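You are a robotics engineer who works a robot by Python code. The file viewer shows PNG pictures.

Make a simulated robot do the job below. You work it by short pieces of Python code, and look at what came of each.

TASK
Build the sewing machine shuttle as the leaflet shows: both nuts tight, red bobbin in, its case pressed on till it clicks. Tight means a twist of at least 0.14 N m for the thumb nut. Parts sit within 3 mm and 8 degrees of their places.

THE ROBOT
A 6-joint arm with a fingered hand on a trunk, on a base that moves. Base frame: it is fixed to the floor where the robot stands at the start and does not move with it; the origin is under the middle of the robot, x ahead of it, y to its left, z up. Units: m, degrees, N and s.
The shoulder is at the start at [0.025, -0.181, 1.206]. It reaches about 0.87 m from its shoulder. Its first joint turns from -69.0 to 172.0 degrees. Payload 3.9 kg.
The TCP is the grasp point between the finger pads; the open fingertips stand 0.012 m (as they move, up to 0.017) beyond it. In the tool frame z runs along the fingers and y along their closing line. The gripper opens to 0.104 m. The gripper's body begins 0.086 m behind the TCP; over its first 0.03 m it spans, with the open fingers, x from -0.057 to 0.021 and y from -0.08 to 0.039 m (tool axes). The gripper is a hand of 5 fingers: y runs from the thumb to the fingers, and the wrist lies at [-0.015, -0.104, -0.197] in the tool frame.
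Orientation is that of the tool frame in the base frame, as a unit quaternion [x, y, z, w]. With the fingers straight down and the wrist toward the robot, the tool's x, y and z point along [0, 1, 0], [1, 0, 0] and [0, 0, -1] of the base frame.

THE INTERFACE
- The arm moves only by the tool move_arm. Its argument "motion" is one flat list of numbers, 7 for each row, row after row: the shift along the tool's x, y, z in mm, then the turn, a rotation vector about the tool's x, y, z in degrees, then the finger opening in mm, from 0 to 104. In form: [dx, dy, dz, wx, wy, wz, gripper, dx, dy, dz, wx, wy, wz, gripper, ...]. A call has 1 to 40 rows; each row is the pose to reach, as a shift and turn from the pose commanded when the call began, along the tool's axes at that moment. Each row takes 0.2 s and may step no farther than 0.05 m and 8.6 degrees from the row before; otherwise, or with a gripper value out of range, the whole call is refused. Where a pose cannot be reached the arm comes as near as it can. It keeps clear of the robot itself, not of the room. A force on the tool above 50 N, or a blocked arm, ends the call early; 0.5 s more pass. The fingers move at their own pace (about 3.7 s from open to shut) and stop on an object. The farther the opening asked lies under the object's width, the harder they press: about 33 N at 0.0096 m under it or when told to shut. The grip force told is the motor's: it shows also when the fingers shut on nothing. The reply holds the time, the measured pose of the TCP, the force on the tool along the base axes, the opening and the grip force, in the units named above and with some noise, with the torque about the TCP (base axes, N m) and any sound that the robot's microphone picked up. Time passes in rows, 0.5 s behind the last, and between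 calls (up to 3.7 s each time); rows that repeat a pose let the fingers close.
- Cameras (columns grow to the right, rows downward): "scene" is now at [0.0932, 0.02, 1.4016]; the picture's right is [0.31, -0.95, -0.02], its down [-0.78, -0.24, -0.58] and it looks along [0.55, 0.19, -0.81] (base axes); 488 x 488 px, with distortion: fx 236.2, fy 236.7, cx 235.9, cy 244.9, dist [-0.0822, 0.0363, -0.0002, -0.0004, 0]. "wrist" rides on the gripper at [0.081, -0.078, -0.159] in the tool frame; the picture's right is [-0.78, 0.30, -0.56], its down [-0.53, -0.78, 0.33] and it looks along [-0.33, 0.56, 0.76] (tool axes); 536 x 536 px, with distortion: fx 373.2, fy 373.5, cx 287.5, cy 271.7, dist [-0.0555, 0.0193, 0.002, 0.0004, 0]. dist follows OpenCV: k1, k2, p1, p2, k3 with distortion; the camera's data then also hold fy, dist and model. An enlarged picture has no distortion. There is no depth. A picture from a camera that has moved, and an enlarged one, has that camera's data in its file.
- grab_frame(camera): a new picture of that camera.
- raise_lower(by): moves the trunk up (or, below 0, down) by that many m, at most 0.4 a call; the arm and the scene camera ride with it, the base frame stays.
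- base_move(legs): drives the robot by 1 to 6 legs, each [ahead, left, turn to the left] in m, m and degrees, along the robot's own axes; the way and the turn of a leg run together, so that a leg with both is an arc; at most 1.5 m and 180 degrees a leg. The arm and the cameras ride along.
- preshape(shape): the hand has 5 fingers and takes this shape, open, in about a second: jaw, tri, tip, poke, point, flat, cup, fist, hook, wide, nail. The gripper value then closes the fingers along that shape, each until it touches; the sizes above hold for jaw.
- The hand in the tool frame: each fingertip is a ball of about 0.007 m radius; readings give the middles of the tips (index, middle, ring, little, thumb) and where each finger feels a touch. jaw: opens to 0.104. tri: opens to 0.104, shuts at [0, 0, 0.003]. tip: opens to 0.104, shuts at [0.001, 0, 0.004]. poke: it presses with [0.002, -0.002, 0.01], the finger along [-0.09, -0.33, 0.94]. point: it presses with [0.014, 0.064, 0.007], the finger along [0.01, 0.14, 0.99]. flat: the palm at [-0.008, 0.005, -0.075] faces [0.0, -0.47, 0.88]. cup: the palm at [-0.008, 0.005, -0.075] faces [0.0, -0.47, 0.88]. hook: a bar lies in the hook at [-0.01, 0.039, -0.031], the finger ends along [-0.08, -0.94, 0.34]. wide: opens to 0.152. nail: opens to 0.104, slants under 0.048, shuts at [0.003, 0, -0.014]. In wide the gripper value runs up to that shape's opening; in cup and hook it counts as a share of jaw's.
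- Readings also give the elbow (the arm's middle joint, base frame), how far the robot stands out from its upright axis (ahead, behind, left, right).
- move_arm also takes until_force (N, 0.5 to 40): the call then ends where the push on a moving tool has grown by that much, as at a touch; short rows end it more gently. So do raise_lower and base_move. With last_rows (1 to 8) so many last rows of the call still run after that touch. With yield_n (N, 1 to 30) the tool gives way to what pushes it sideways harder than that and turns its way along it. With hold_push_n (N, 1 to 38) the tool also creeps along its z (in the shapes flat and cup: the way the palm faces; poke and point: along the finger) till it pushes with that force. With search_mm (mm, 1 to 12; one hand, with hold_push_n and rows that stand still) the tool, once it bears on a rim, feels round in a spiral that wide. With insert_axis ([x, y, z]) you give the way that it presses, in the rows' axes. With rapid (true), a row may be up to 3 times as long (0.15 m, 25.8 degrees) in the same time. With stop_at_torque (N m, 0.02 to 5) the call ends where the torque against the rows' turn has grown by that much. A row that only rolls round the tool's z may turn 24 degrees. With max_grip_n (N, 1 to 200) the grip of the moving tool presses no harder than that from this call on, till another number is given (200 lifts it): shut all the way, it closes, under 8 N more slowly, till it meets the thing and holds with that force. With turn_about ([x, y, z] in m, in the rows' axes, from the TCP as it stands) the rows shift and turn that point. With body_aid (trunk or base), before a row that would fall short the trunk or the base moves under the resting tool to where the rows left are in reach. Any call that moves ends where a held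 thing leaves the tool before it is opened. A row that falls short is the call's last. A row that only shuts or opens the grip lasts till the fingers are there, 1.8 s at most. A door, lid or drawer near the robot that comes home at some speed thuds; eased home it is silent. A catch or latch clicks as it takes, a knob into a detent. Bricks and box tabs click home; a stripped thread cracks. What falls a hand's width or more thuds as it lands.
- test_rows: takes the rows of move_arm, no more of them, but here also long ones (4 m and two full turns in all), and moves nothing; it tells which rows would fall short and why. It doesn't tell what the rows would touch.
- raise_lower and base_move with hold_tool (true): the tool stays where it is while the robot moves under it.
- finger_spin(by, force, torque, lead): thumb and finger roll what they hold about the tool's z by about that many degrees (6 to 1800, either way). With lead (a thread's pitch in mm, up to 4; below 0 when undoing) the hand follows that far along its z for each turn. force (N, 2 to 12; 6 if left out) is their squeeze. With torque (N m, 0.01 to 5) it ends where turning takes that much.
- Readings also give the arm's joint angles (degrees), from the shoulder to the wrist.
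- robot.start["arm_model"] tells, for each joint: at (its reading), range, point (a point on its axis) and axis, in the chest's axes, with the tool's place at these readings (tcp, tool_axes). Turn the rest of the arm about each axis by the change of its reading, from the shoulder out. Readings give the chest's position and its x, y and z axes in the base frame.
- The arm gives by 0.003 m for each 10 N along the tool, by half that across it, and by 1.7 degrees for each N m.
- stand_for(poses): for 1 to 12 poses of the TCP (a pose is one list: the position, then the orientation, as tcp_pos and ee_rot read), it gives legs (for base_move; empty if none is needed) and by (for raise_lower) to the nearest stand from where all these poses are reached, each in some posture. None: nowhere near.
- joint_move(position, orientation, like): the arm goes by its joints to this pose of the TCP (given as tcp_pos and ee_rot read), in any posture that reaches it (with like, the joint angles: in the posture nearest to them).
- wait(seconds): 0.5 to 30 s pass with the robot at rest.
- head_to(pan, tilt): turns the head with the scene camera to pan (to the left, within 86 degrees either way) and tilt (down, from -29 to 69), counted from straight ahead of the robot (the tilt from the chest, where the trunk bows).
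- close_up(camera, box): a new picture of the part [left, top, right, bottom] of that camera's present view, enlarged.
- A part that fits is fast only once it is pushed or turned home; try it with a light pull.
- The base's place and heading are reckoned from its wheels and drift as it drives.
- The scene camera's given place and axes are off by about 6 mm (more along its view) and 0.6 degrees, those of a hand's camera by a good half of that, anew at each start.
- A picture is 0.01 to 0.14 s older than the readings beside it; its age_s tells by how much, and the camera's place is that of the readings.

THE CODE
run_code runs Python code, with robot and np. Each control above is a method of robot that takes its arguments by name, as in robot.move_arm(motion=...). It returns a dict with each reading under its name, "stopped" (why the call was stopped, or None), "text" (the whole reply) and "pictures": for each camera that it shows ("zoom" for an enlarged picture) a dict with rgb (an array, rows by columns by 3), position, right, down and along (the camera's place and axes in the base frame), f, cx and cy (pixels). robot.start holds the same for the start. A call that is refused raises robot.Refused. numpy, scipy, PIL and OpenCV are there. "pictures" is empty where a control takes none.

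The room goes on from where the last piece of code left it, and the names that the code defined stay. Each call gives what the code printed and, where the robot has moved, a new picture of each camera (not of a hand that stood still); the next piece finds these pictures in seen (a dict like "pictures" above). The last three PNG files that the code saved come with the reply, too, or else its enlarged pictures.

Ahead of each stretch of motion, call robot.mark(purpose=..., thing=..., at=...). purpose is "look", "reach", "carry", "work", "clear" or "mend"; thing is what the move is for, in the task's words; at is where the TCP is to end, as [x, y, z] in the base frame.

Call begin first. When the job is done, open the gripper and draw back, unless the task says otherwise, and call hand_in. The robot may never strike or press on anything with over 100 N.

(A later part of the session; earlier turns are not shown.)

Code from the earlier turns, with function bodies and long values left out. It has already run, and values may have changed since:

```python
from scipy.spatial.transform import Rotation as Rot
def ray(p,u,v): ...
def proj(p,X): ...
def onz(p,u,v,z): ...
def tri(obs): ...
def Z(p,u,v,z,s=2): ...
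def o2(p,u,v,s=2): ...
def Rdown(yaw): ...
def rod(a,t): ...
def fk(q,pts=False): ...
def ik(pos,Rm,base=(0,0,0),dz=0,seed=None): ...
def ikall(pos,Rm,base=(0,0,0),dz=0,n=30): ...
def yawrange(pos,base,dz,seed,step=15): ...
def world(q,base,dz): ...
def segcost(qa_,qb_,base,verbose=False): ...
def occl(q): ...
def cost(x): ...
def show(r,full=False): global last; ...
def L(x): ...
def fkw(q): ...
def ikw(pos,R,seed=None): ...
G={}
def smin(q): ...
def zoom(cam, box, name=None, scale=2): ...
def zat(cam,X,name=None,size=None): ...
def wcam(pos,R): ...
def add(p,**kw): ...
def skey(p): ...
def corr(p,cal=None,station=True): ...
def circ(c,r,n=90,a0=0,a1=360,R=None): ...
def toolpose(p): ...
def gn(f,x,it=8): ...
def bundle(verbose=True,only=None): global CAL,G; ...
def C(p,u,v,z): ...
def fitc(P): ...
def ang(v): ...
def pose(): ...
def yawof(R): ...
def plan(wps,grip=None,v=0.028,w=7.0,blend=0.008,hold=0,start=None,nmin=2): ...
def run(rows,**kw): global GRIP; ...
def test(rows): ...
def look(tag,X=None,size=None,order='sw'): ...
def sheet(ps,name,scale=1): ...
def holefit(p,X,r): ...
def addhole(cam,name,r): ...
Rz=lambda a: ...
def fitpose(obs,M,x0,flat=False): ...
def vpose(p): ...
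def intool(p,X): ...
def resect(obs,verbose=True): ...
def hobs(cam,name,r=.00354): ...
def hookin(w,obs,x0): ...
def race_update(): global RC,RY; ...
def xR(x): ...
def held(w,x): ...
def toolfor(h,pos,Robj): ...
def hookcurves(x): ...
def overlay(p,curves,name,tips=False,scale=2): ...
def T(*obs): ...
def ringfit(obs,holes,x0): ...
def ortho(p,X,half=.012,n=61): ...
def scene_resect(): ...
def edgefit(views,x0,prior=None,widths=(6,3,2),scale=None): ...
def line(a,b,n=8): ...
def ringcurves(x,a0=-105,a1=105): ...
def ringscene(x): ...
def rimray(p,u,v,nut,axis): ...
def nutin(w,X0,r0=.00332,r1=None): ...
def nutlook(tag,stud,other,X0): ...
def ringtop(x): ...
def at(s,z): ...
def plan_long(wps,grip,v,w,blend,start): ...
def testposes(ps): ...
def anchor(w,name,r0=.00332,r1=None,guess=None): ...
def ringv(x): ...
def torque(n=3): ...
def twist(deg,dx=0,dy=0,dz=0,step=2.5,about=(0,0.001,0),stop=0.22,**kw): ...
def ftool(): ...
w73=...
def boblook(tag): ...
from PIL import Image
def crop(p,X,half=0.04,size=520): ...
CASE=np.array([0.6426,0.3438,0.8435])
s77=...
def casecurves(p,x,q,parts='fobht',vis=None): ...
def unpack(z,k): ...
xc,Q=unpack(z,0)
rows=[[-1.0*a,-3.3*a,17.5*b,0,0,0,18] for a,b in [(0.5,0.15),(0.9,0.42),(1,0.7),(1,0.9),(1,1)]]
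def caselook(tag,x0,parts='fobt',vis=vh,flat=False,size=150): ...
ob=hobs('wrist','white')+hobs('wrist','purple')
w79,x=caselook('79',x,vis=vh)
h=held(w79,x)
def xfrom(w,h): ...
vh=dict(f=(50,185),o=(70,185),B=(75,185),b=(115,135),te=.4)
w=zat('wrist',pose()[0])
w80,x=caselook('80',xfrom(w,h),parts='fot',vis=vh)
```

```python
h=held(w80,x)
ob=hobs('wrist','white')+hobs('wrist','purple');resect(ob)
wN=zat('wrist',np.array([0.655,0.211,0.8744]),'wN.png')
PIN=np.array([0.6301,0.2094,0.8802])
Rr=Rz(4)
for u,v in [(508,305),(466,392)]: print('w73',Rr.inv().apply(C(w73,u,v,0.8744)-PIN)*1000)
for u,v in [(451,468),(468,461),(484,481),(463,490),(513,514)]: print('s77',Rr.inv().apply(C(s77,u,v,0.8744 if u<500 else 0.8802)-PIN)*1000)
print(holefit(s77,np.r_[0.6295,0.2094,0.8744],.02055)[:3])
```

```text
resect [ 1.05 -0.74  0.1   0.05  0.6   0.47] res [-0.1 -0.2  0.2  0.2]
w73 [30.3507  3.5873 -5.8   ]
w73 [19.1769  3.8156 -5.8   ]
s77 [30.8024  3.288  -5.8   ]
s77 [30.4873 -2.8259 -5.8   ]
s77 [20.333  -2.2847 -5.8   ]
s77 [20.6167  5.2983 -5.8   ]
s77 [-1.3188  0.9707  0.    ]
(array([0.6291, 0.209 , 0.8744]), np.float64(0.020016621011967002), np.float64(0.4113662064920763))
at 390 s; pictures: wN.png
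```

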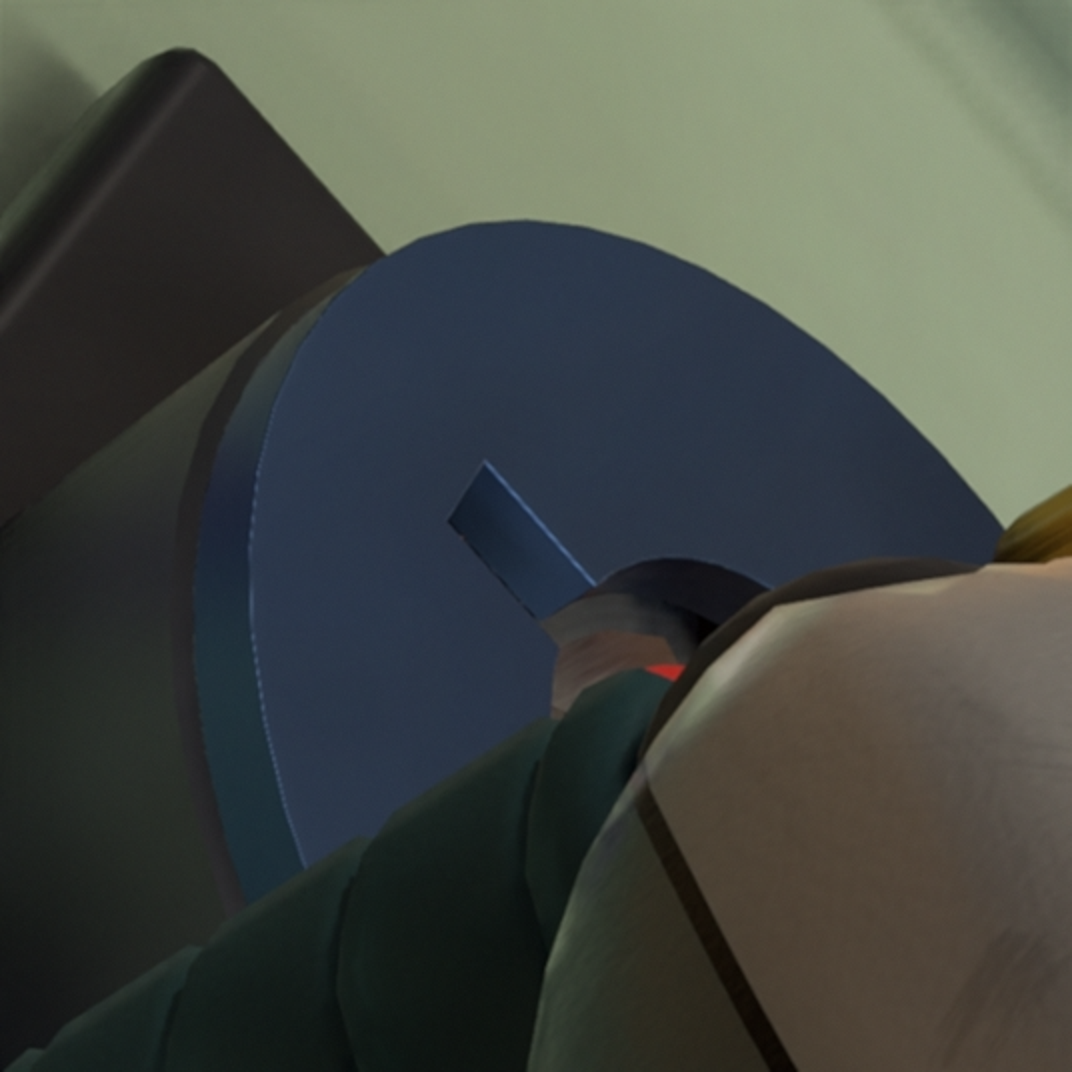

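```python
for u,v in [(485,459),(447,520),(598,584),(556,646)]: print('wN',Rr.inv().apply(C(wN,u,v,0.8744)-PIN)*1000)
CH=0.0173
g,Rg=toolfor(h,np.r_[PIN[:2],0.8775+CH],Rz(3.8))
p,R=vpose(w80)
rows=plan([(p+[0,-0.004,0.035],Rdown(-66)),([0.639,0.305,0.936],Rdown(-45)),(np.r_[g[:2],0.936],Rg),(g,None)],v=0.016,w=6,blend=0.005,start=(p,R))
t=test(rows)
if t.startswith('every'):
    run(rows)
    def caseat(tag,size=200):
        w=zat('wrist',pose()[0]);ob=hobs('wrist','white')+hobs('wrist','nutL',.00332);resect(ob)
        wn=zat('wrist',G['nutL']);xn,_=nutin(wn,G['nutL'])
        w,x=caselook(tag,xfrom(w,h),parts='fot',vis=vh,size=size)
        bot=x[:3]+xR(x).apply([0,0,-CH]);print('tool',vpose(w)[0],'bottom',bot,'off',(bot-PIN)[:2]*1000,'top off',(x[:3]-PIN)[:2]*1000,'nut off',(xn[:3]-G['nutL'])*1000)
        return w,x,bot
    w81,x,bot=caseat('81');s81=zat('scene',PIN,'s81.png')
```

```text
wN [30.3563 -3.7248 -5.8   ]
wN [30.2719  3.5826 -5.8   ]
wN [19.4787 -3.908  -5.8   ]
wN [19.7684  3.8466 -5.8   ]
every row is in reach
fingertips at the last pose, as now bent (base frame): [[0.638, 0.22, 0.908], [0.639, 0.202, 0.908], [0.626, 0.185, 0.977], [0.625, 0.173, 0.983], [0.619, 0.21, 0.91]]
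t: 393.8
tcp_pos: [0.6308, 0.209, 0.9105]
ee_rot: [0.689, 0.725, 0.006, 0.005]
wrist_force: [-0.4, 1.1, -0.9]
torque: [0.02, 0.0, 0.0]
grip_width: 0.0056
gripper_force: 8.9
fingertips: [[0.0092, 0.0084, 0.0037], [-0.0088, 0.0084, 0.0048], [-0.0244, -0.005, -0.0659], [-0.0368, -0.0057, -0.0713], [-0.0004, -0.0097, 0.0024]]
touch: [[0.0094, 0.0033, 0.0037], [-0.009, 0.0047, 0.0033], -, -, [-0.0012, -0.0052, 0.0024]]
joint angles: [25.8, 20.3, 0.0, 82.6, 20.5, -70.7, -2.0]
joints allow a turn about the tool's z of: [120.0, -70.0]
stopped: None
pose [0.6297 0.2119 0.91  ] yaw 2.98 z [ 0.0132  0.0023 -0.9999]
resect [ 1.28 -0.03  1.78 -0.46  0.7  -0.34] res [ 0.1  0.4  0.1 -0.3]
edgefit [ 0.6152  0.2422  0.8896 -0.4927 -0.0258] n 80 med 0.22
top in tool [ 32.8535 -14.5555  19.7604] axis in tool [-0.0087 -0.0132  0.9999]
edgefit [0.6307 0.2095 0.8937 0.7844 1.144  6.0483] n 131 med 0.26
case top in tool [-0.6261 -0.6693 15.8218] down axis [ 0.0146 -0.0324  0.9994] horn [0.0541 0.998  0.0316]
tool [0.6311 0.2102 0.9095] bottom [0.6304 0.2098 0.8764] off [0.2662 0.361 ] top off [0.6115 0.1241] nut off [-0.0705  0.0297  0.148 ]
at 394 s; pictures: scene, wrist, w81.png, s81.png
```

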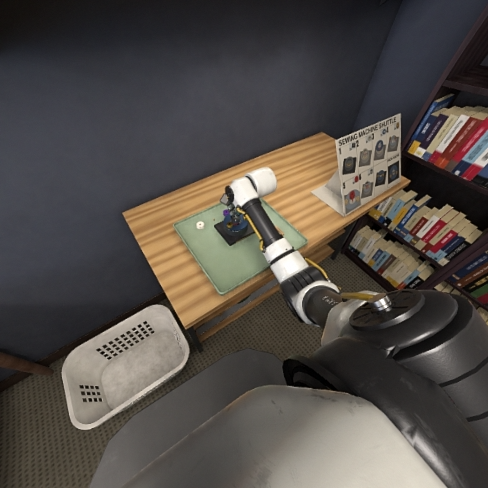

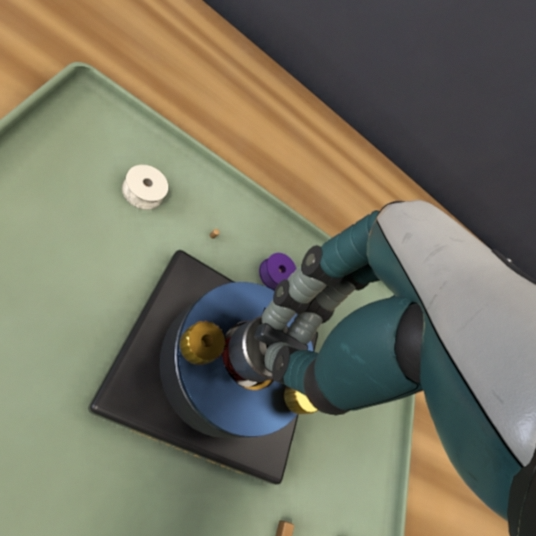

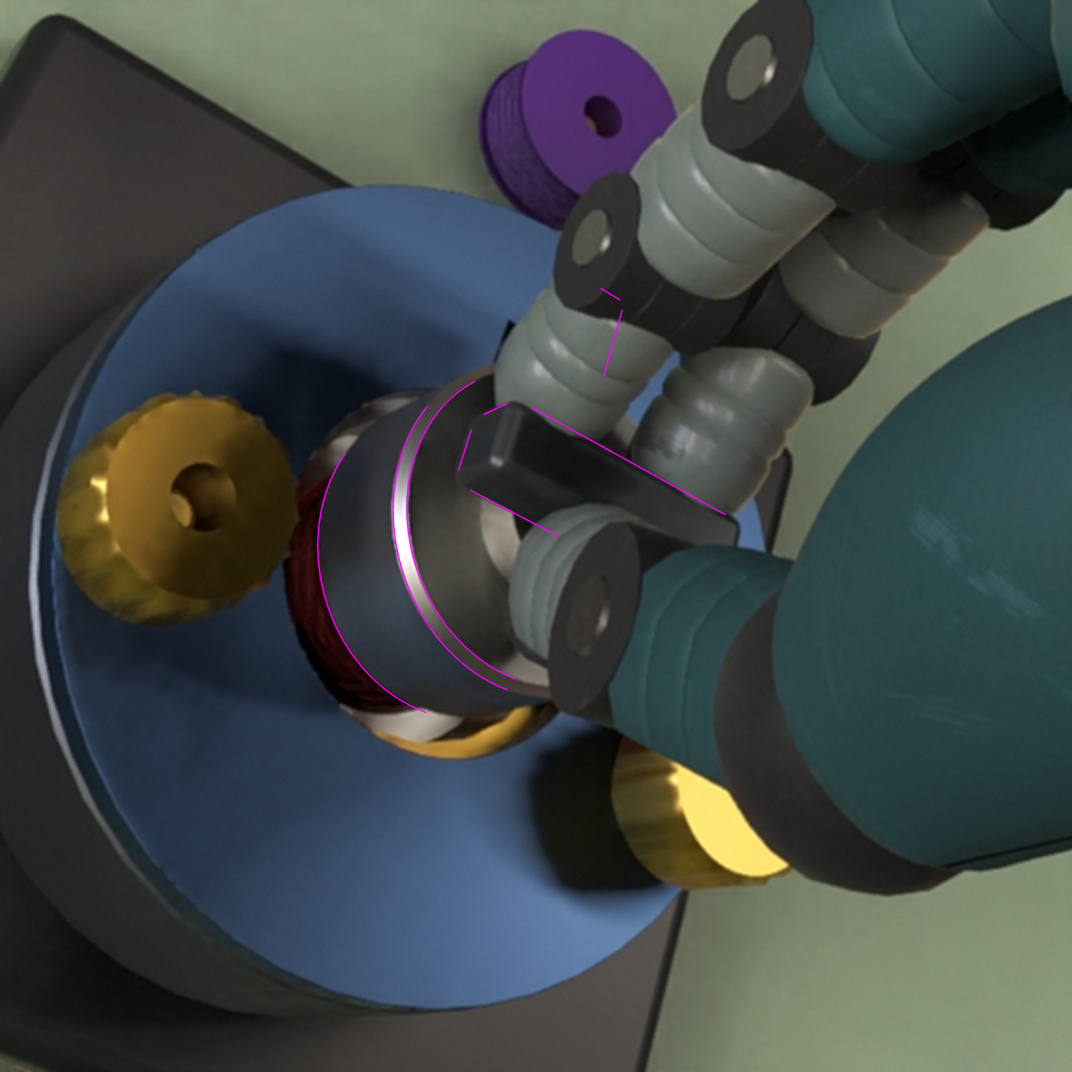

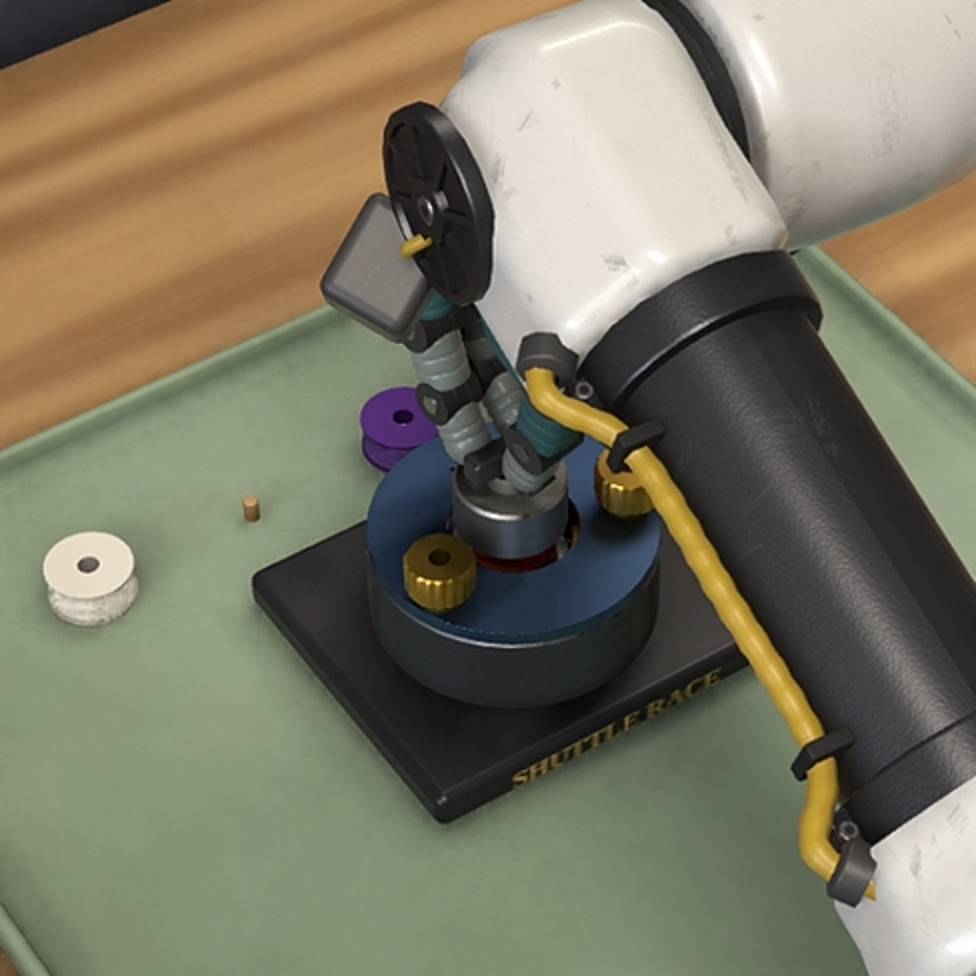

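```python
for sz in (150,110):
    w82,x=caselook('82',xfrom(w81,h),parts='fot',vis=vh,size=sz)
    if sz==150:
        im=np.dstack([w80['rgb'].mean(2)*2,w82['rgb'].mean(2)*1.5,w82['rgb'].mean(2)*1.5]).clip(0,255).astype(np.uint8)
        Image.fromarray(im).resize((1072,1072),Image.BICUBIC).save('cmp.png')
```

```text
edgefit [0.6306 0.2096 0.894  0.9028 0.8757 6.4236] n 128 med 0.28
case top in tool [-0.5499 -0.7383 15.539 ] down axis [ 0.0164 -0.0276  0.9995] horn [0.0606 0.9978 0.0266]
edgefit [0.6306 0.2096 0.894  0.826  0.7495 6.5375] n 128 med 0.27
case top in tool [-0.5804 -0.7302 15.5415] down axis [ 0.0149 -0.0255  0.9996] horn [0.0625 0.9977 0.0245]
at 394 s; pictures: cmp.png, w82.png
```

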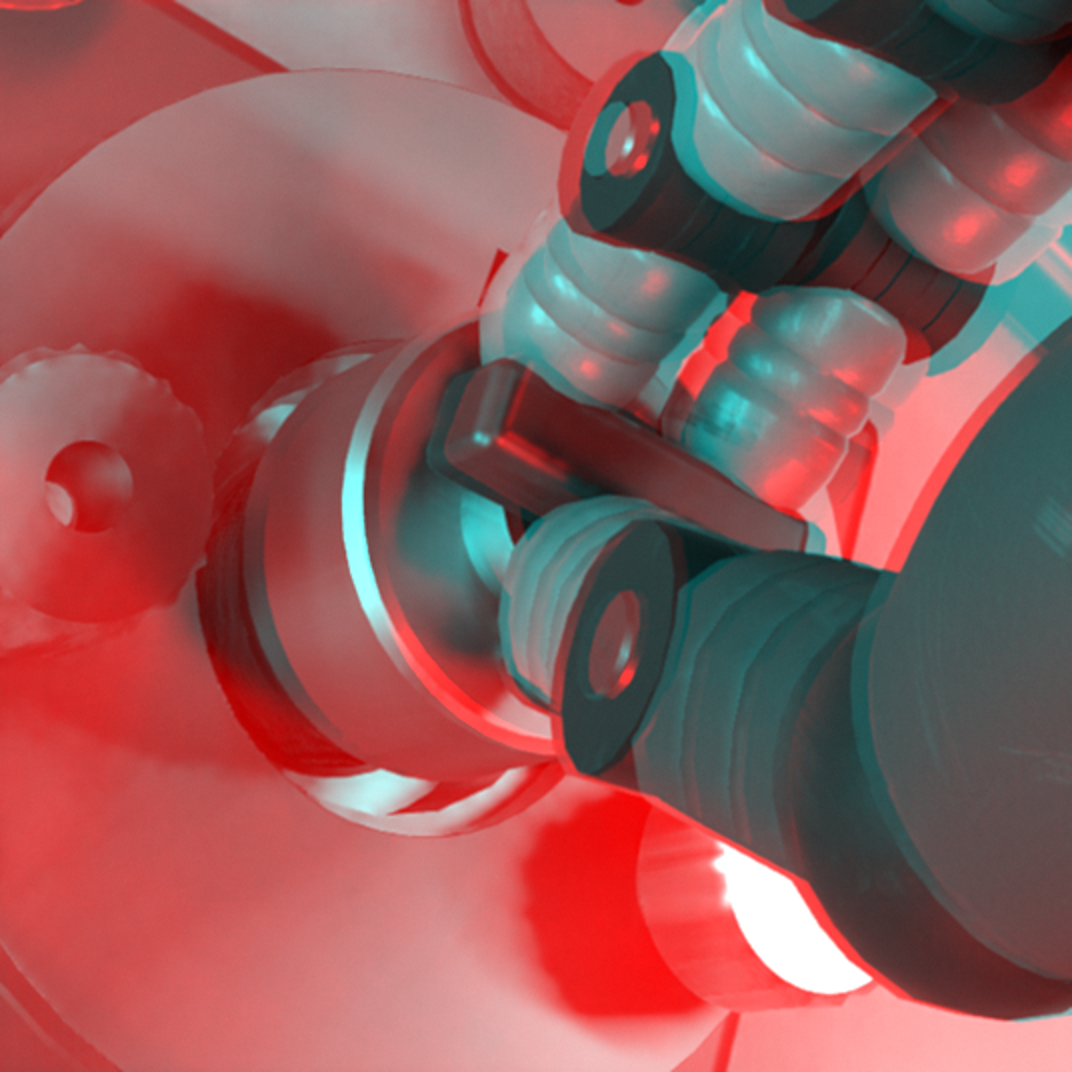

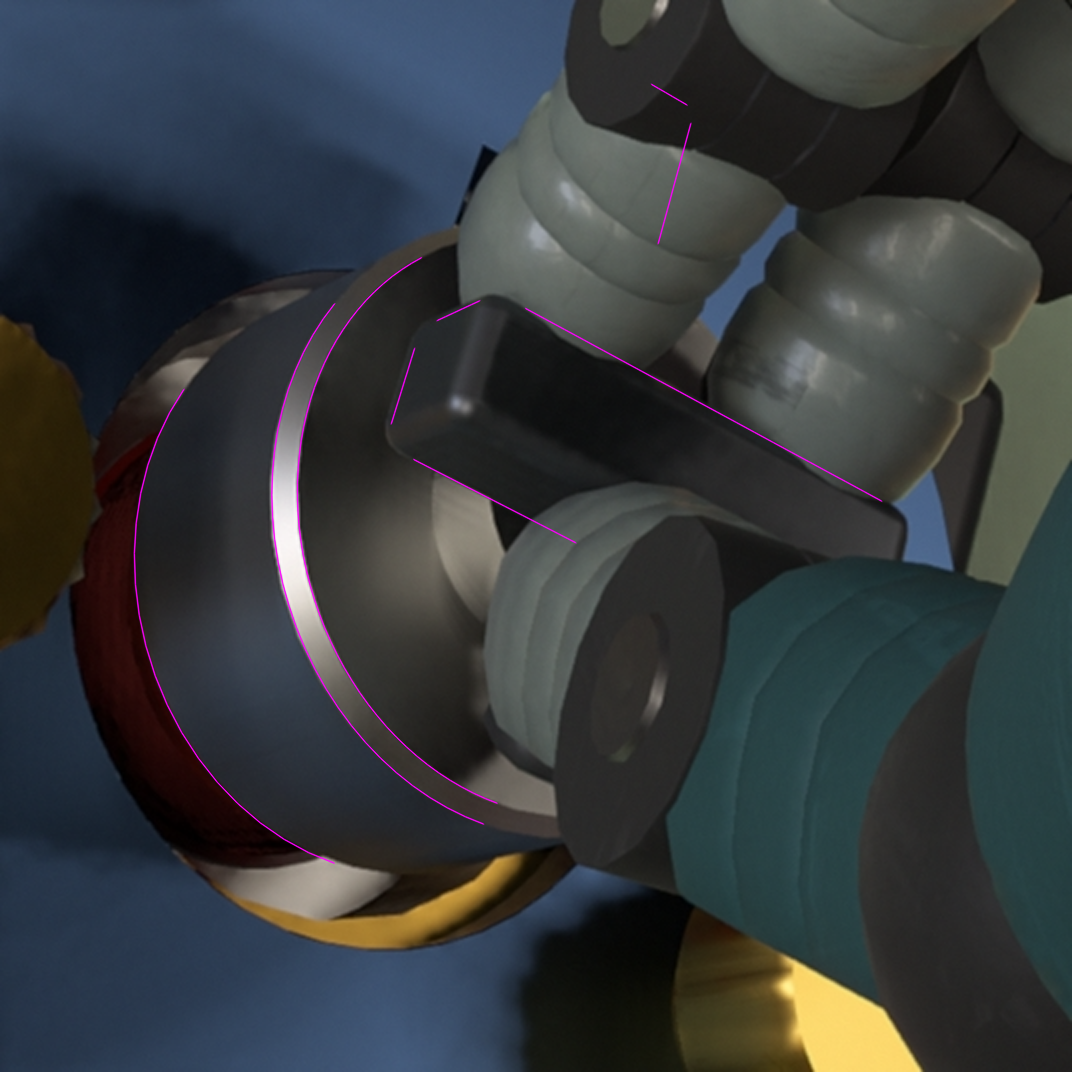

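```python
h=held(w82,x)
Ro=Rot.from_rotvec([0.25,0.25,0],degrees=True)*Rz(4.1)
g1,Rg=toolfor(h,np.r_[0.6301,0.2095,0.8735+CH],Ro)
g2,_=toolfor(h,np.r_[0.6301,0.2095,0.8625+CH],Ro)
rows=plan([(g1,Rg),(g2,None)],v=0.002,w=1.5,blend=0.0006,start=vpose(w82))
run(rows,until_force=2.5)
w83,x,bot=caseat('83',130)
```

```text
t: 395.7
tcp_pos: [0.6293, 0.2102, 0.9058]
ee_rot: [0.705, 0.709, 0.002, 0.009]
wrist_force: [-0.4, 0.3, 0.0]
torque: [-0.03, 0.03, 0.03]
grip_width: 0.0038
gripper_force: 8.8
fingertips: [[0.0092, 0.0084, 0.0037], [-0.0079, 0.0084, 0.0047], [-0.0244, -0.005, -0.0659], [-0.0368, -0.0057, -0.0713], [-0.0005, -0.0113, 0.0034]]
touch: [[0.0086, 0.0037, 0.0034], [-0.0079, 0.0026, 0.0038], -, -, [0.0002, -0.0057, 0.0044]]
joint angles: [25.2, 19.2, 0.0, 82.4, 17.2, -69.6, 0.5]
joints allow a turn about the tool's z of: [110.0, -70.0]
stopped in row 7: the force on the tool changed by as much as was asked; the commanded pose now lies on the row's line, as far along as the tool got
stopped: stopped in row 7: the force on the tool changed by as much as was asked; the commanded pose now lies on the row's line, as far along as the tool got
pose [0.6295 0.2107 0.9047] yaw 0.38 z [ 0.0182 -0.0103 -0.9998]
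resect [ 0.58 -0.57  1.46 -0.17  0.26 -0.46] res [-0.1  0.4  0.1 -0.3]
edgefit [ 0.6153  0.2422  0.8893 -0.2184 -0.0039] n 82 med 0.21
top in tool [ 32.4984 -15.7124  14.2104] axis in tool [ 0.0075 -0.0179  0.9998]
edgefit [0.6302 0.2099 0.8886 0.5988 0.4355 1.8997] n 129 med 0.27
case top in tool [ 0.1402 -1.0273 15.5929] down axis [ 0.0218 -0.0254  0.9994] horn [0.0266 0.9993 0.0249]
tool [0.6309 0.21   0.9042] bottom [0.6301 0.2101 0.8713] off [-0.0436  0.6924] top off [0.0879 0.5117] nut off [ 0.0248 -0.0346 -0.0963]
at 396 s; pictures: scene, wrist, w83.png
```

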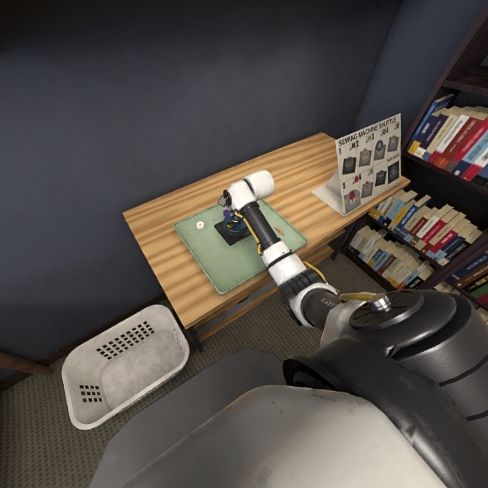

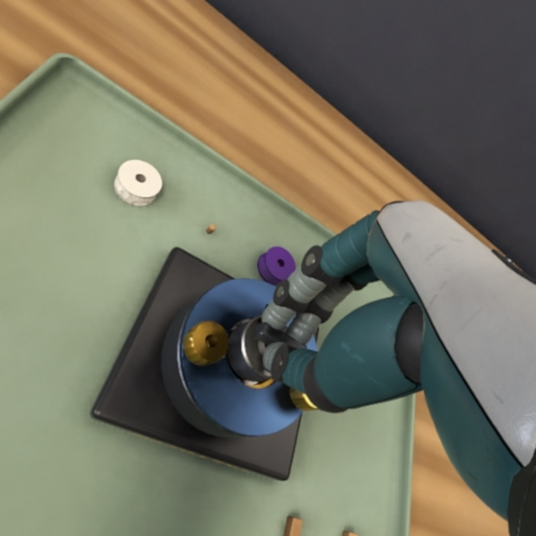

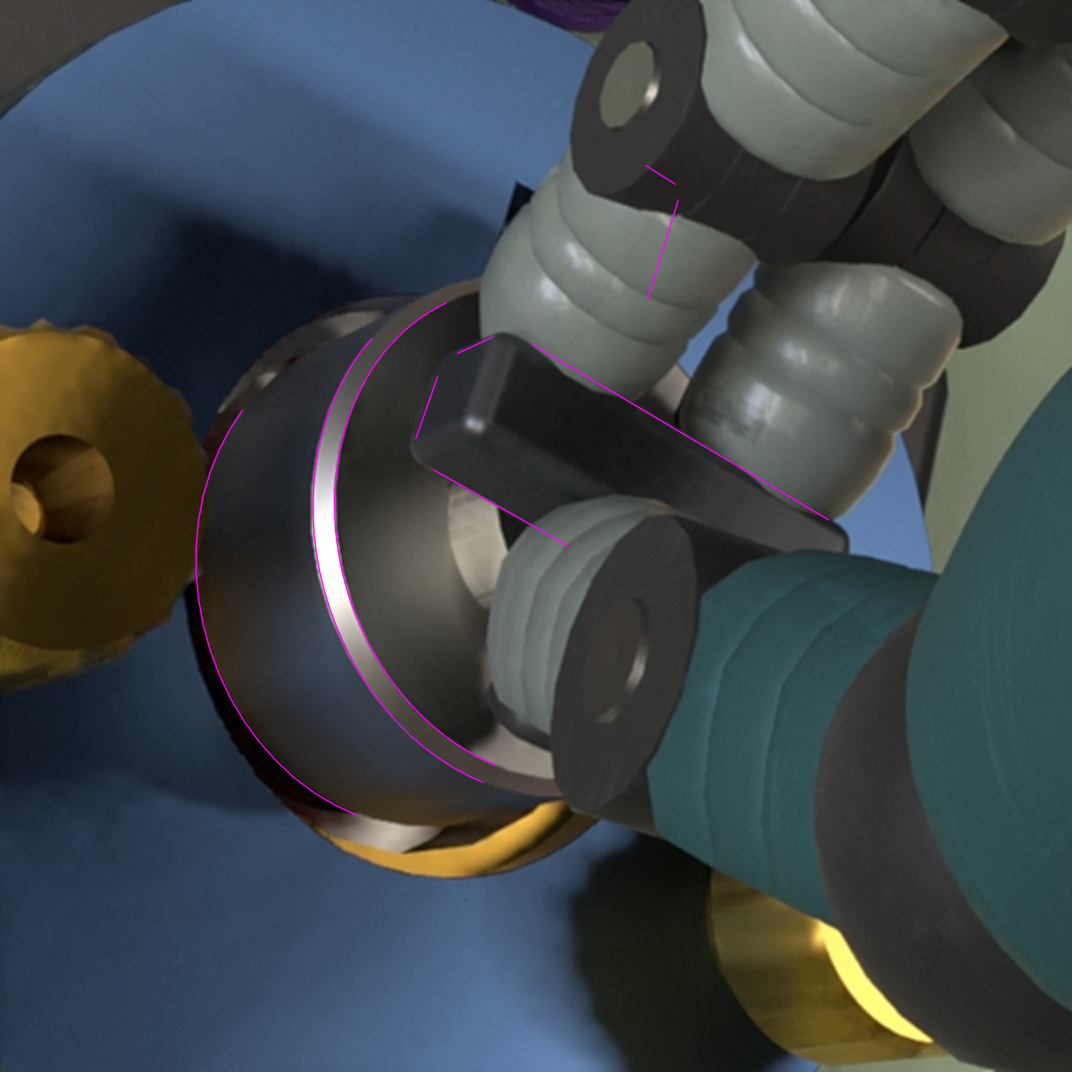

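```python
h=held(w83,x)
Ro=Rot.from_rotvec([0.3,0.25,0],degrees=True)*Rz(3.9)
g1,Rg=toolfor(h,np.r_[0.6299,0.2100,0.8705+CH],Ro)
g2,_=toolfor(h,np.r_[0.6299,0.2098,0.8660+CH],Ro)
rows=plan([(g1,Rg),(g2,None)],v=0.001,w=1.0,blend=0.0003,start=vpose(w83))
run(rows,until_force=2.5)
w84,x,bot=caseat('84',130)
```

```text
t: 398.0
tcp_pos: [0.6291, 0.2104, 0.9028]
ee_rot: [0.693, 0.721, 0.003, 0.013]
wrist_force: [0.0, -1.1, 1.3]
torque: [-0.02, 0.03, 0.03]
grip_width: 0.0039
gripper_force: 9.3
fingertips: [[0.0092, 0.0084, 0.0037], [-0.0075, 0.0088, 0.0038], [-0.0244, -0.005, -0.0659], [-0.0368, -0.0057, -0.0713], [0.0003, -0.0098, 0.0033]]
touch: [[0.0085, 0.0027, 0.0038], [-0.0078, 0.0033, 0.0039], -, -, [0.0, -0.006, 0.0038]]
joint angles: [24.8, 19.5, 0.0, 82.3, 18.6, -68.8, -1.5]
joints allow a turn about the tool's z of: [110.0, -70.0]
stopped in row 9: the force on the tool changed by as much as was asked; the commanded pose now lies on the row's line, as far along as the tool got
stopped: stopped in row 9: the force on the tool changed by as much as was asked; the commanded pose now lies on the row's line, as far along as the tool got
pose [0.6294 0.2108 0.9009] yaw 2.24 z [ 0.0252 -0.0134 -0.9996]
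resect [ 0.57 -0.34  1.1  -0.19 -0.03 -0.74] res [-0.3  0.4  0.2 -0.3]
edgefit [ 0.6154  0.2421  0.889   0.1265 -0.1429] n 81 med 0.22
top in tool [ 32.6901 -13.9713  10.7349] axis in tool [ 0.0172 -0.0213  0.9996]
edgefit [0.6297 0.2103 0.885  0.7848 0.6193 3.1147] n 117 med 0.3
case top in tool [ 0.3892 -1.0169 15.5289] down axis [ 0.0292 -0.0342  0.999 ] horn [0.015  0.9993 0.0337]
tool [0.6304 0.2102 0.9006] bottom [0.6296 0.2105 0.8677] off [-0.5422  1.1269] top off [-0.3552  0.89  ] nut off [ 0.1671 -0.1045 -0.4023]
at 398 s; pictures: scene, wrist, w84.png
```

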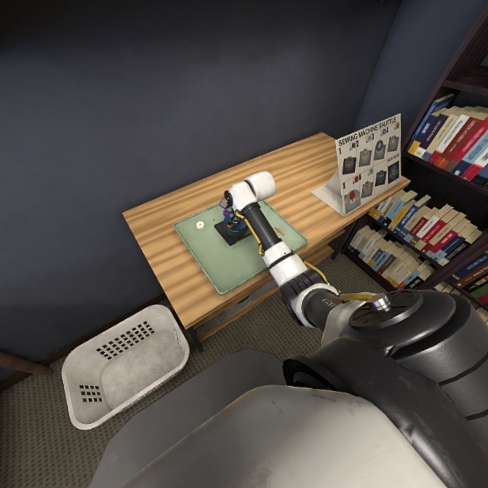

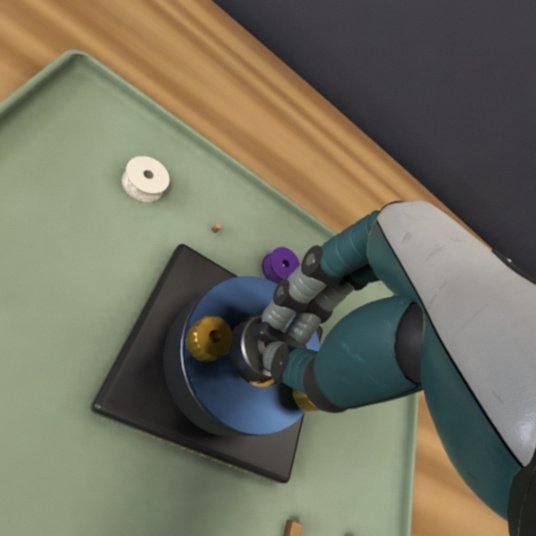

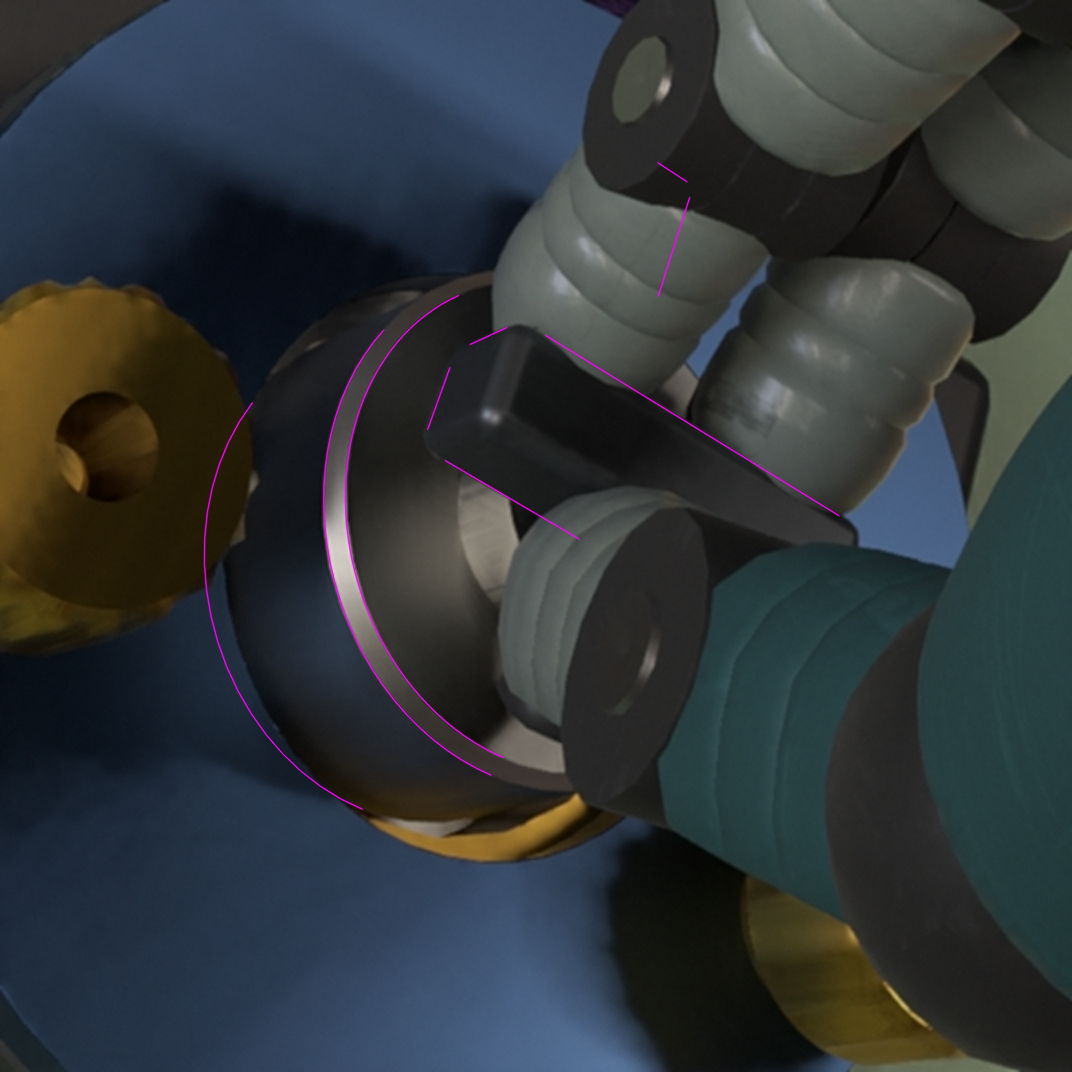

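```python
r=robot.wait(seconds=1.0);show(r)
```

```text
t: 399.0
tcp_pos: [0.6291, 0.2103, 0.9028]
ee_rot: [0.693, 0.721, 0.003, 0.013]
wrist_force: [-0.5, 0.6, -0.2]
mean force: [0.48, -0.01, 0.51]
torque: [-0.04, 0.0, -0.01]
grip_width: 0.0039
gripper_force: 8.8
fingertips: [[0.0092, 0.0084, 0.0037], [-0.0075, 0.0088, 0.0038], [-0.0244, -0.005, -0.0659], [-0.0368, -0.0057, -0.0713], [0.0003, -0.0098, 0.0033]]
touch: [[0.0085, 0.0026, 0.0042], [-0.0076, 0.0026, 0.0039], -, -, [-0.0003, -0.005, 0.0042]]
joint angles: [24.8, 19.5, 0.0, 82.3, 18.6, -68.8, -1.5]
stopped: None
at 399 s; pictures: scene, wrist
```

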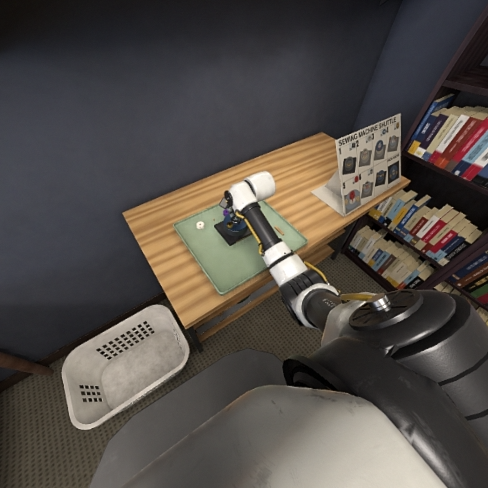

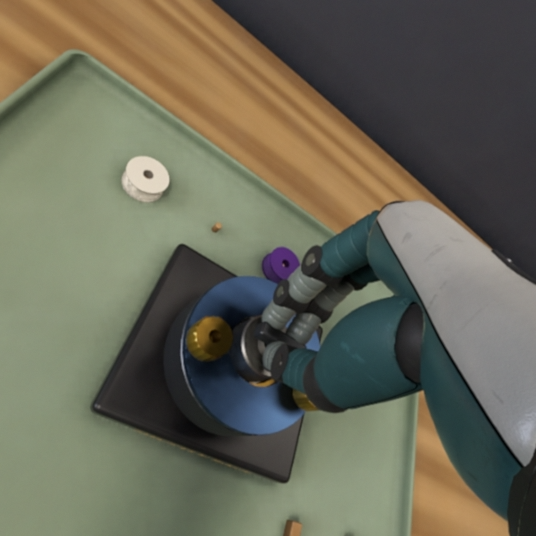

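```python
h=held(w84,x)
Ro=Rot.from_rotvec([x[3],x[4],0],degrees=True)*Rz(4.0)
g1,Rg=toolfor(h,np.r_[0.6300,0.2097,x[2]-0.0006],Ro)
g2,_=toolfor(h,np.r_[0.6300,0.2096,0.8625+CH],Ro)
rows=plan([(g1,Rg),(g2,None)],v=0.001,w=1.0,blend=0.0003,start=vpose(w84))
run(rows,until_force=4)
vh=dict(f=(50,185),o=(70,185),B=(178,190),b=(115,135),te=.4)
w85,x,bot=caseat('85',130)
```

```text
t: 400.8
tcp_pos: [0.6299, 0.2112, 0.9017]
ee_rot: [0.687, 0.727, 0.004, 0.012]
wrist_force: [0.7, -0.3, 1.7]
torque: [0.01, 0.0, 0.04]
grip_width: 0.0042
gripper_force: 9.0
fingertips: [[0.0092, 0.0084, 0.0037], [-0.0075, 0.0088, 0.0038], [-0.0244, -0.005, -0.0659], [-0.0368, -0.0057, -0.0713], [0.0003, -0.0098, 0.0033]]
touch: [[0.0092, 0.0022, 0.0041], [-0.0084, 0.0041, 0.0036], -, -, [-0.0002, -0.0048, 0.0038]]
joint angles: [25.0, 19.9, 0.0, 82.0, 19.7, -68.8, -2.7]
joints allow a turn about the tool's z of: [120.0, -70.0]
stopped in row 7: the force on the tool changed by as much as was asked; the commanded pose now lies on the row's line, as far along as the tool got
stopped: stopped in row 7: the force on the tool changed by as much as was asked; the commanded pose now lies on the row's line, as far along as the tool got
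pose [0.6292 0.21   0.8998] yaw 3.19 z [ 0.0219 -0.011  -0.9997]
resect [ 0.96 -0.78  0.95  0.06  0.08 -0.61] res [-0.3  0.3  0.3 -0.3]
edgefit [ 0.6154  0.2421  0.8891 -0.0713 -0.0037] n 85 med 0.29
top in tool [ 33.6509 -13.7005  10.1751] axis in tool [ 0.0117 -0.0211  0.9997]
edgefit [0.63   0.2099 0.8844 2.3808 2.5715 3.4554] n 127 med 0.33
case top in tool [ 0.7132 -1.0802 15.546 ] down axis [ 0.0569 -0.0635  0.9964] horn [0.0055 0.998  0.0632]
tool [0.6307 0.2094 0.9   ] bottom [0.6292 0.2106 0.8671] off [-0.9235  1.2182] top off [-0.1475  0.4998] nut off [ 0.1447 -0.0844 -0.3566]
at 401 s; pictures: scene, wrist, w85.png
```

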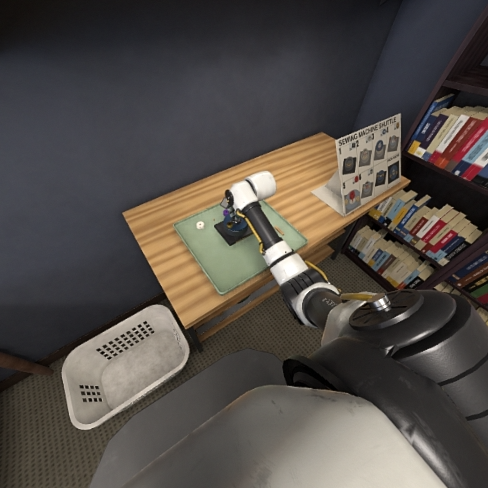

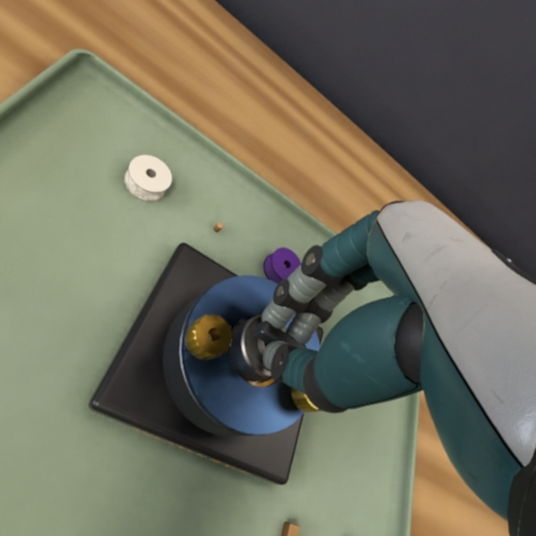

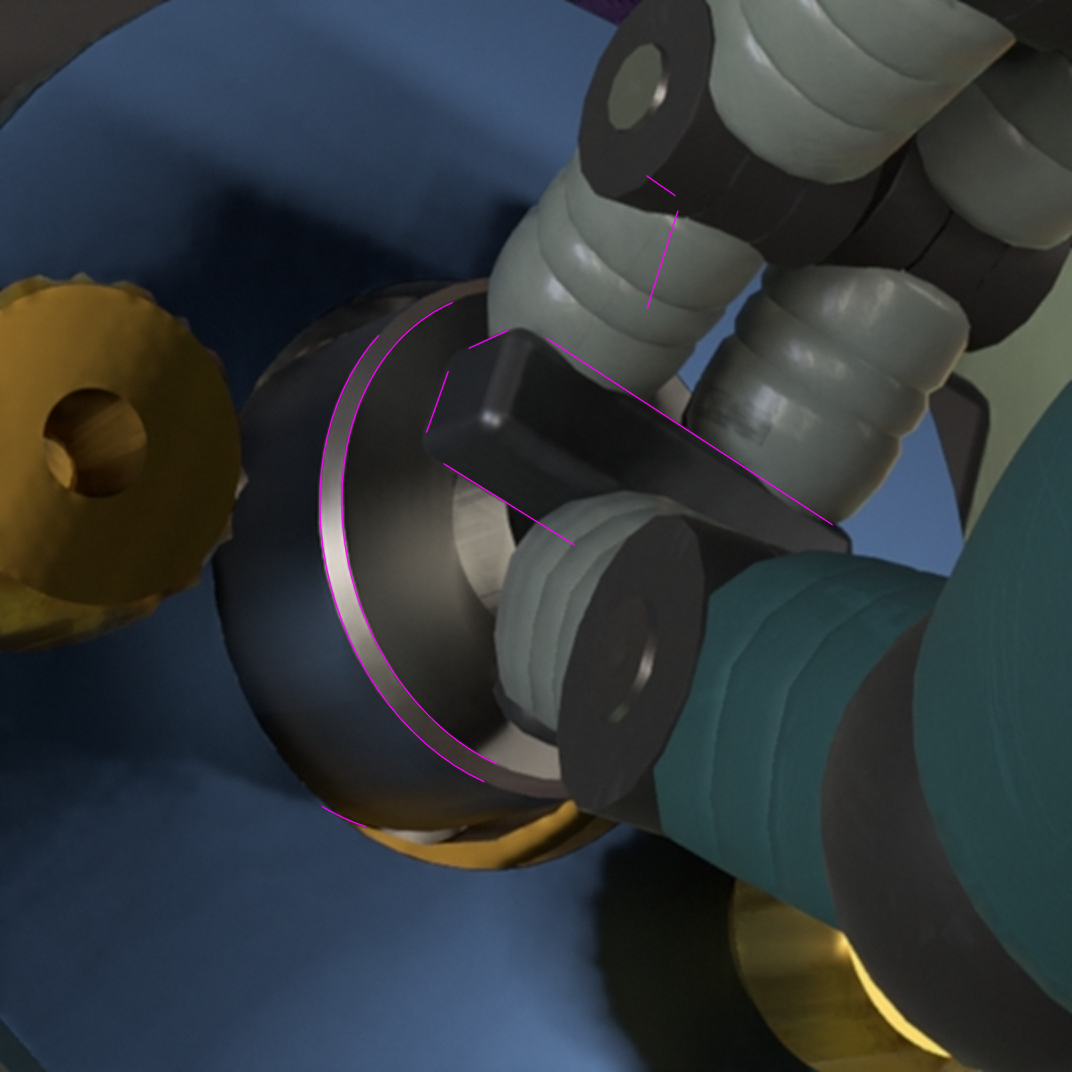

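```python
h=held(w85,x)
Ro=Rot.from_rotvec([0.9,1.0,0],degrees=True)*Rz(3.9)
g1,Rg=toolfor(h,np.r_[0.6308,0.2090,x[2]+0.0012],Ro)
rows=plan([(g1,Rg)],v=0.001,w=1.0,start=vpose(w85))
print(rows.round(2))
run(np.vstack([rows,rows[-1:]]))
w86,x,bot=caseat('86',130)
```

```text
[[-0.06  0.05 -0.13 -0.17 -0.17 -0.05  0.  ]
 [-0.18  0.14 -0.4  -0.5  -0.51 -0.15  0.  ]
 [-0.36  0.28 -0.8  -1.   -1.03 -0.31  0.  ]
 [-0.48  0.37 -1.07 -1.34 -1.37 -0.41  0.  ]
 [-0.53  0.42 -1.21 -1.5  -1.54 -0.46  0.  ]]
t: 402.1
tcp_pos: [0.6291, 0.2087, 0.9022]
ee_rot: [0.684, 0.729, 0.006, 0.029]
wrist_force: [0.0, 0.3, -0.2]
torque: [0.01, -0.03, 0.03]
grip_width: 0.005
gripper_force: 9.3
fingertips: [[0.0092, 0.0084, 0.0037], [-0.0092, 0.0083, 0.0023], [-0.0244, -0.005, -0.0659], [-0.0368, -0.0057, -0.0713], [0.0003, -0.0098, 0.0033]]
touch: [[0.0098, 0.0032, 0.0035], [-0.01, 0.0031, 0.0043], -, -, [-0.0004, -0.0048, 0.0033]]
joint angles: [23.7, 19.7, 0.0, 83.5, 18.7, -67.4, -3.0]
joints allow a turn about the tool's z of: [120.0, -70.0]
stopped: None
pose [0.6285 0.2088 0.9   ] yaw 3.68 z [ 0.0502 -0.0329 -0.9982]
resect [ 0.47 -1.48  0.17  0.53 -0.15 -0.32] res [-0.2  0.1  0.2 -0.2]
edgefit [ 0.6153  0.2422  0.8894  0.2738 -0.0718] n 85 med 0.28
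top in tool [ 34.0726 -13.0452   9.4353] axis in tool [ 0.0406 -0.0468  0.9981]
edgefit [0.6308 0.2081 0.8826 0.0766 1.9948 2.5012] n 121 med 0.41
case top in tool [-0.6915 -0.076  18.0682] down axis [ 0.0395 -0.083   0.9958] horn [-0.0186  0.9963  0.0837]
tool [0.63   0.2094 0.9006] bottom [0.6302 0.2081 0.8653] off [ 0.1428 -1.2808] top off [ 0.745  -1.3039] nut off [ 0.0344 -0.0114 -0.0551]
at 402 s; pictures: scene, wrist, w86.png
```

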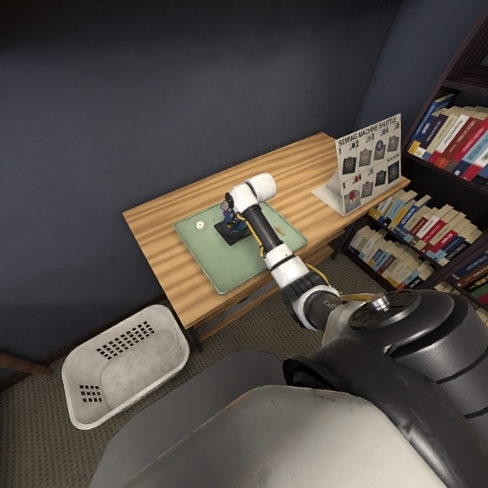

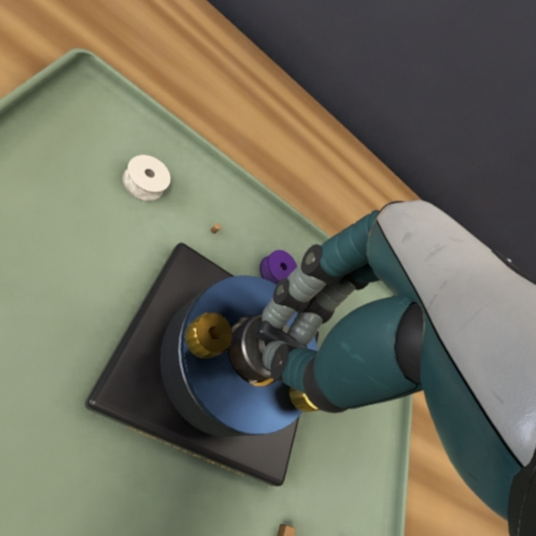

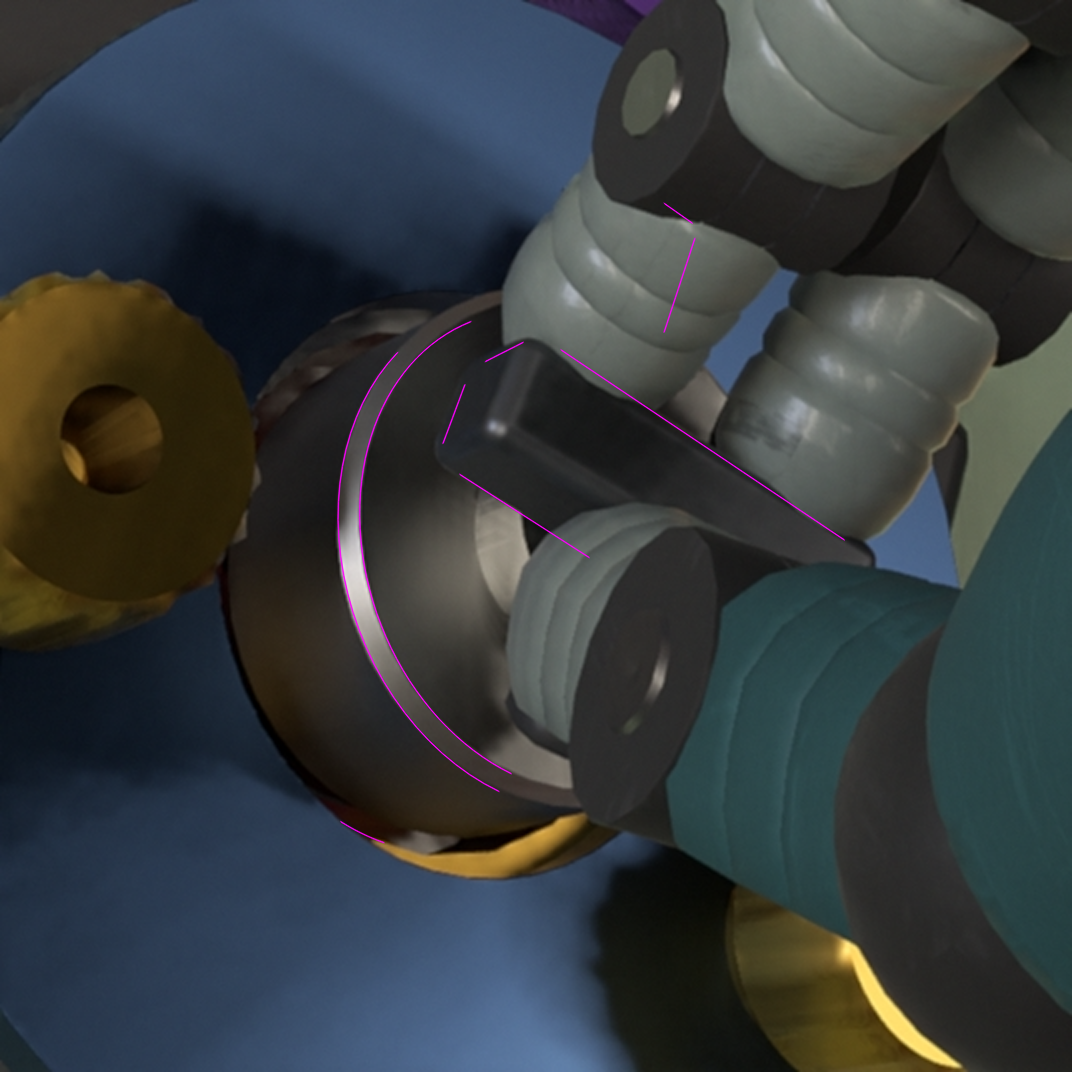

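```python
def casefit2(w,x0,tag,B=(188,212),zt=0.01555):
    vis=dict(f=(50,190),o=(65,190),B=B,b=(115,150),te=.3)
    def fn(x):
        cv=casecurves(w,x,Q,'fobt',vis)
        R=xR(x);cam=R.inv().apply(np.array(corr(w)['position'])-x[:3]);a=np.radians(ang(cam))-np.arccos(Q[1]/np.hypot(*cam[:2]))
        e=Q[1]*np.array([np.cos(a),np.sin(a),0])
        cv.append(x[:3]+R.apply(np.linspace(e+[0,0,-.003],e+[0,0,-.015],12)))
        return cv
    x=edgefit([(w,fn)],x0,prior=lambda x:np.r_[(x[3:5]-x0[3:5])/3,np.full(12,(intool(w,x[:3])[2]-zt)/0.001)],widths=(8,4,2,2))
    o,R=vpose(w);Rc=R.inv()*xR(x);bot=x[:3]+xR(x).apply([0,0,-CH])
    print('in tool',intool(w,x[:3])*1000,Rc.apply([0,0,-1]),'bottom',bot)
    overlay(w,fn(x),f'w{tag}.png');return x,bot
x,bot=casefit2(w86,xfrom(w86,h),'86')
x5,b5=casefit2(w85,xfrom(w85,h),'85')
```

```text
edgefit [ 0.63    0.2087  0.8853 -3.1586 -0.3055  2.605 ] n 157 med 0.33
in tool [-0.093  -0.7137 15.3886] [-0.0194 -0.0466  0.9987] bottom [0.6301 0.2078 0.868 ]
edgefit [0.63   0.2099 0.8843 3.1312 2.1074 3.5885] n 177 med 0.2
in tool [ 0.7428 -1.0127 15.5937] [ 0.0695 -0.0546  0.9961] bottom [0.6294 0.2109 0.8671]
at 402 s; pictures: w86.png, w85.png
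```

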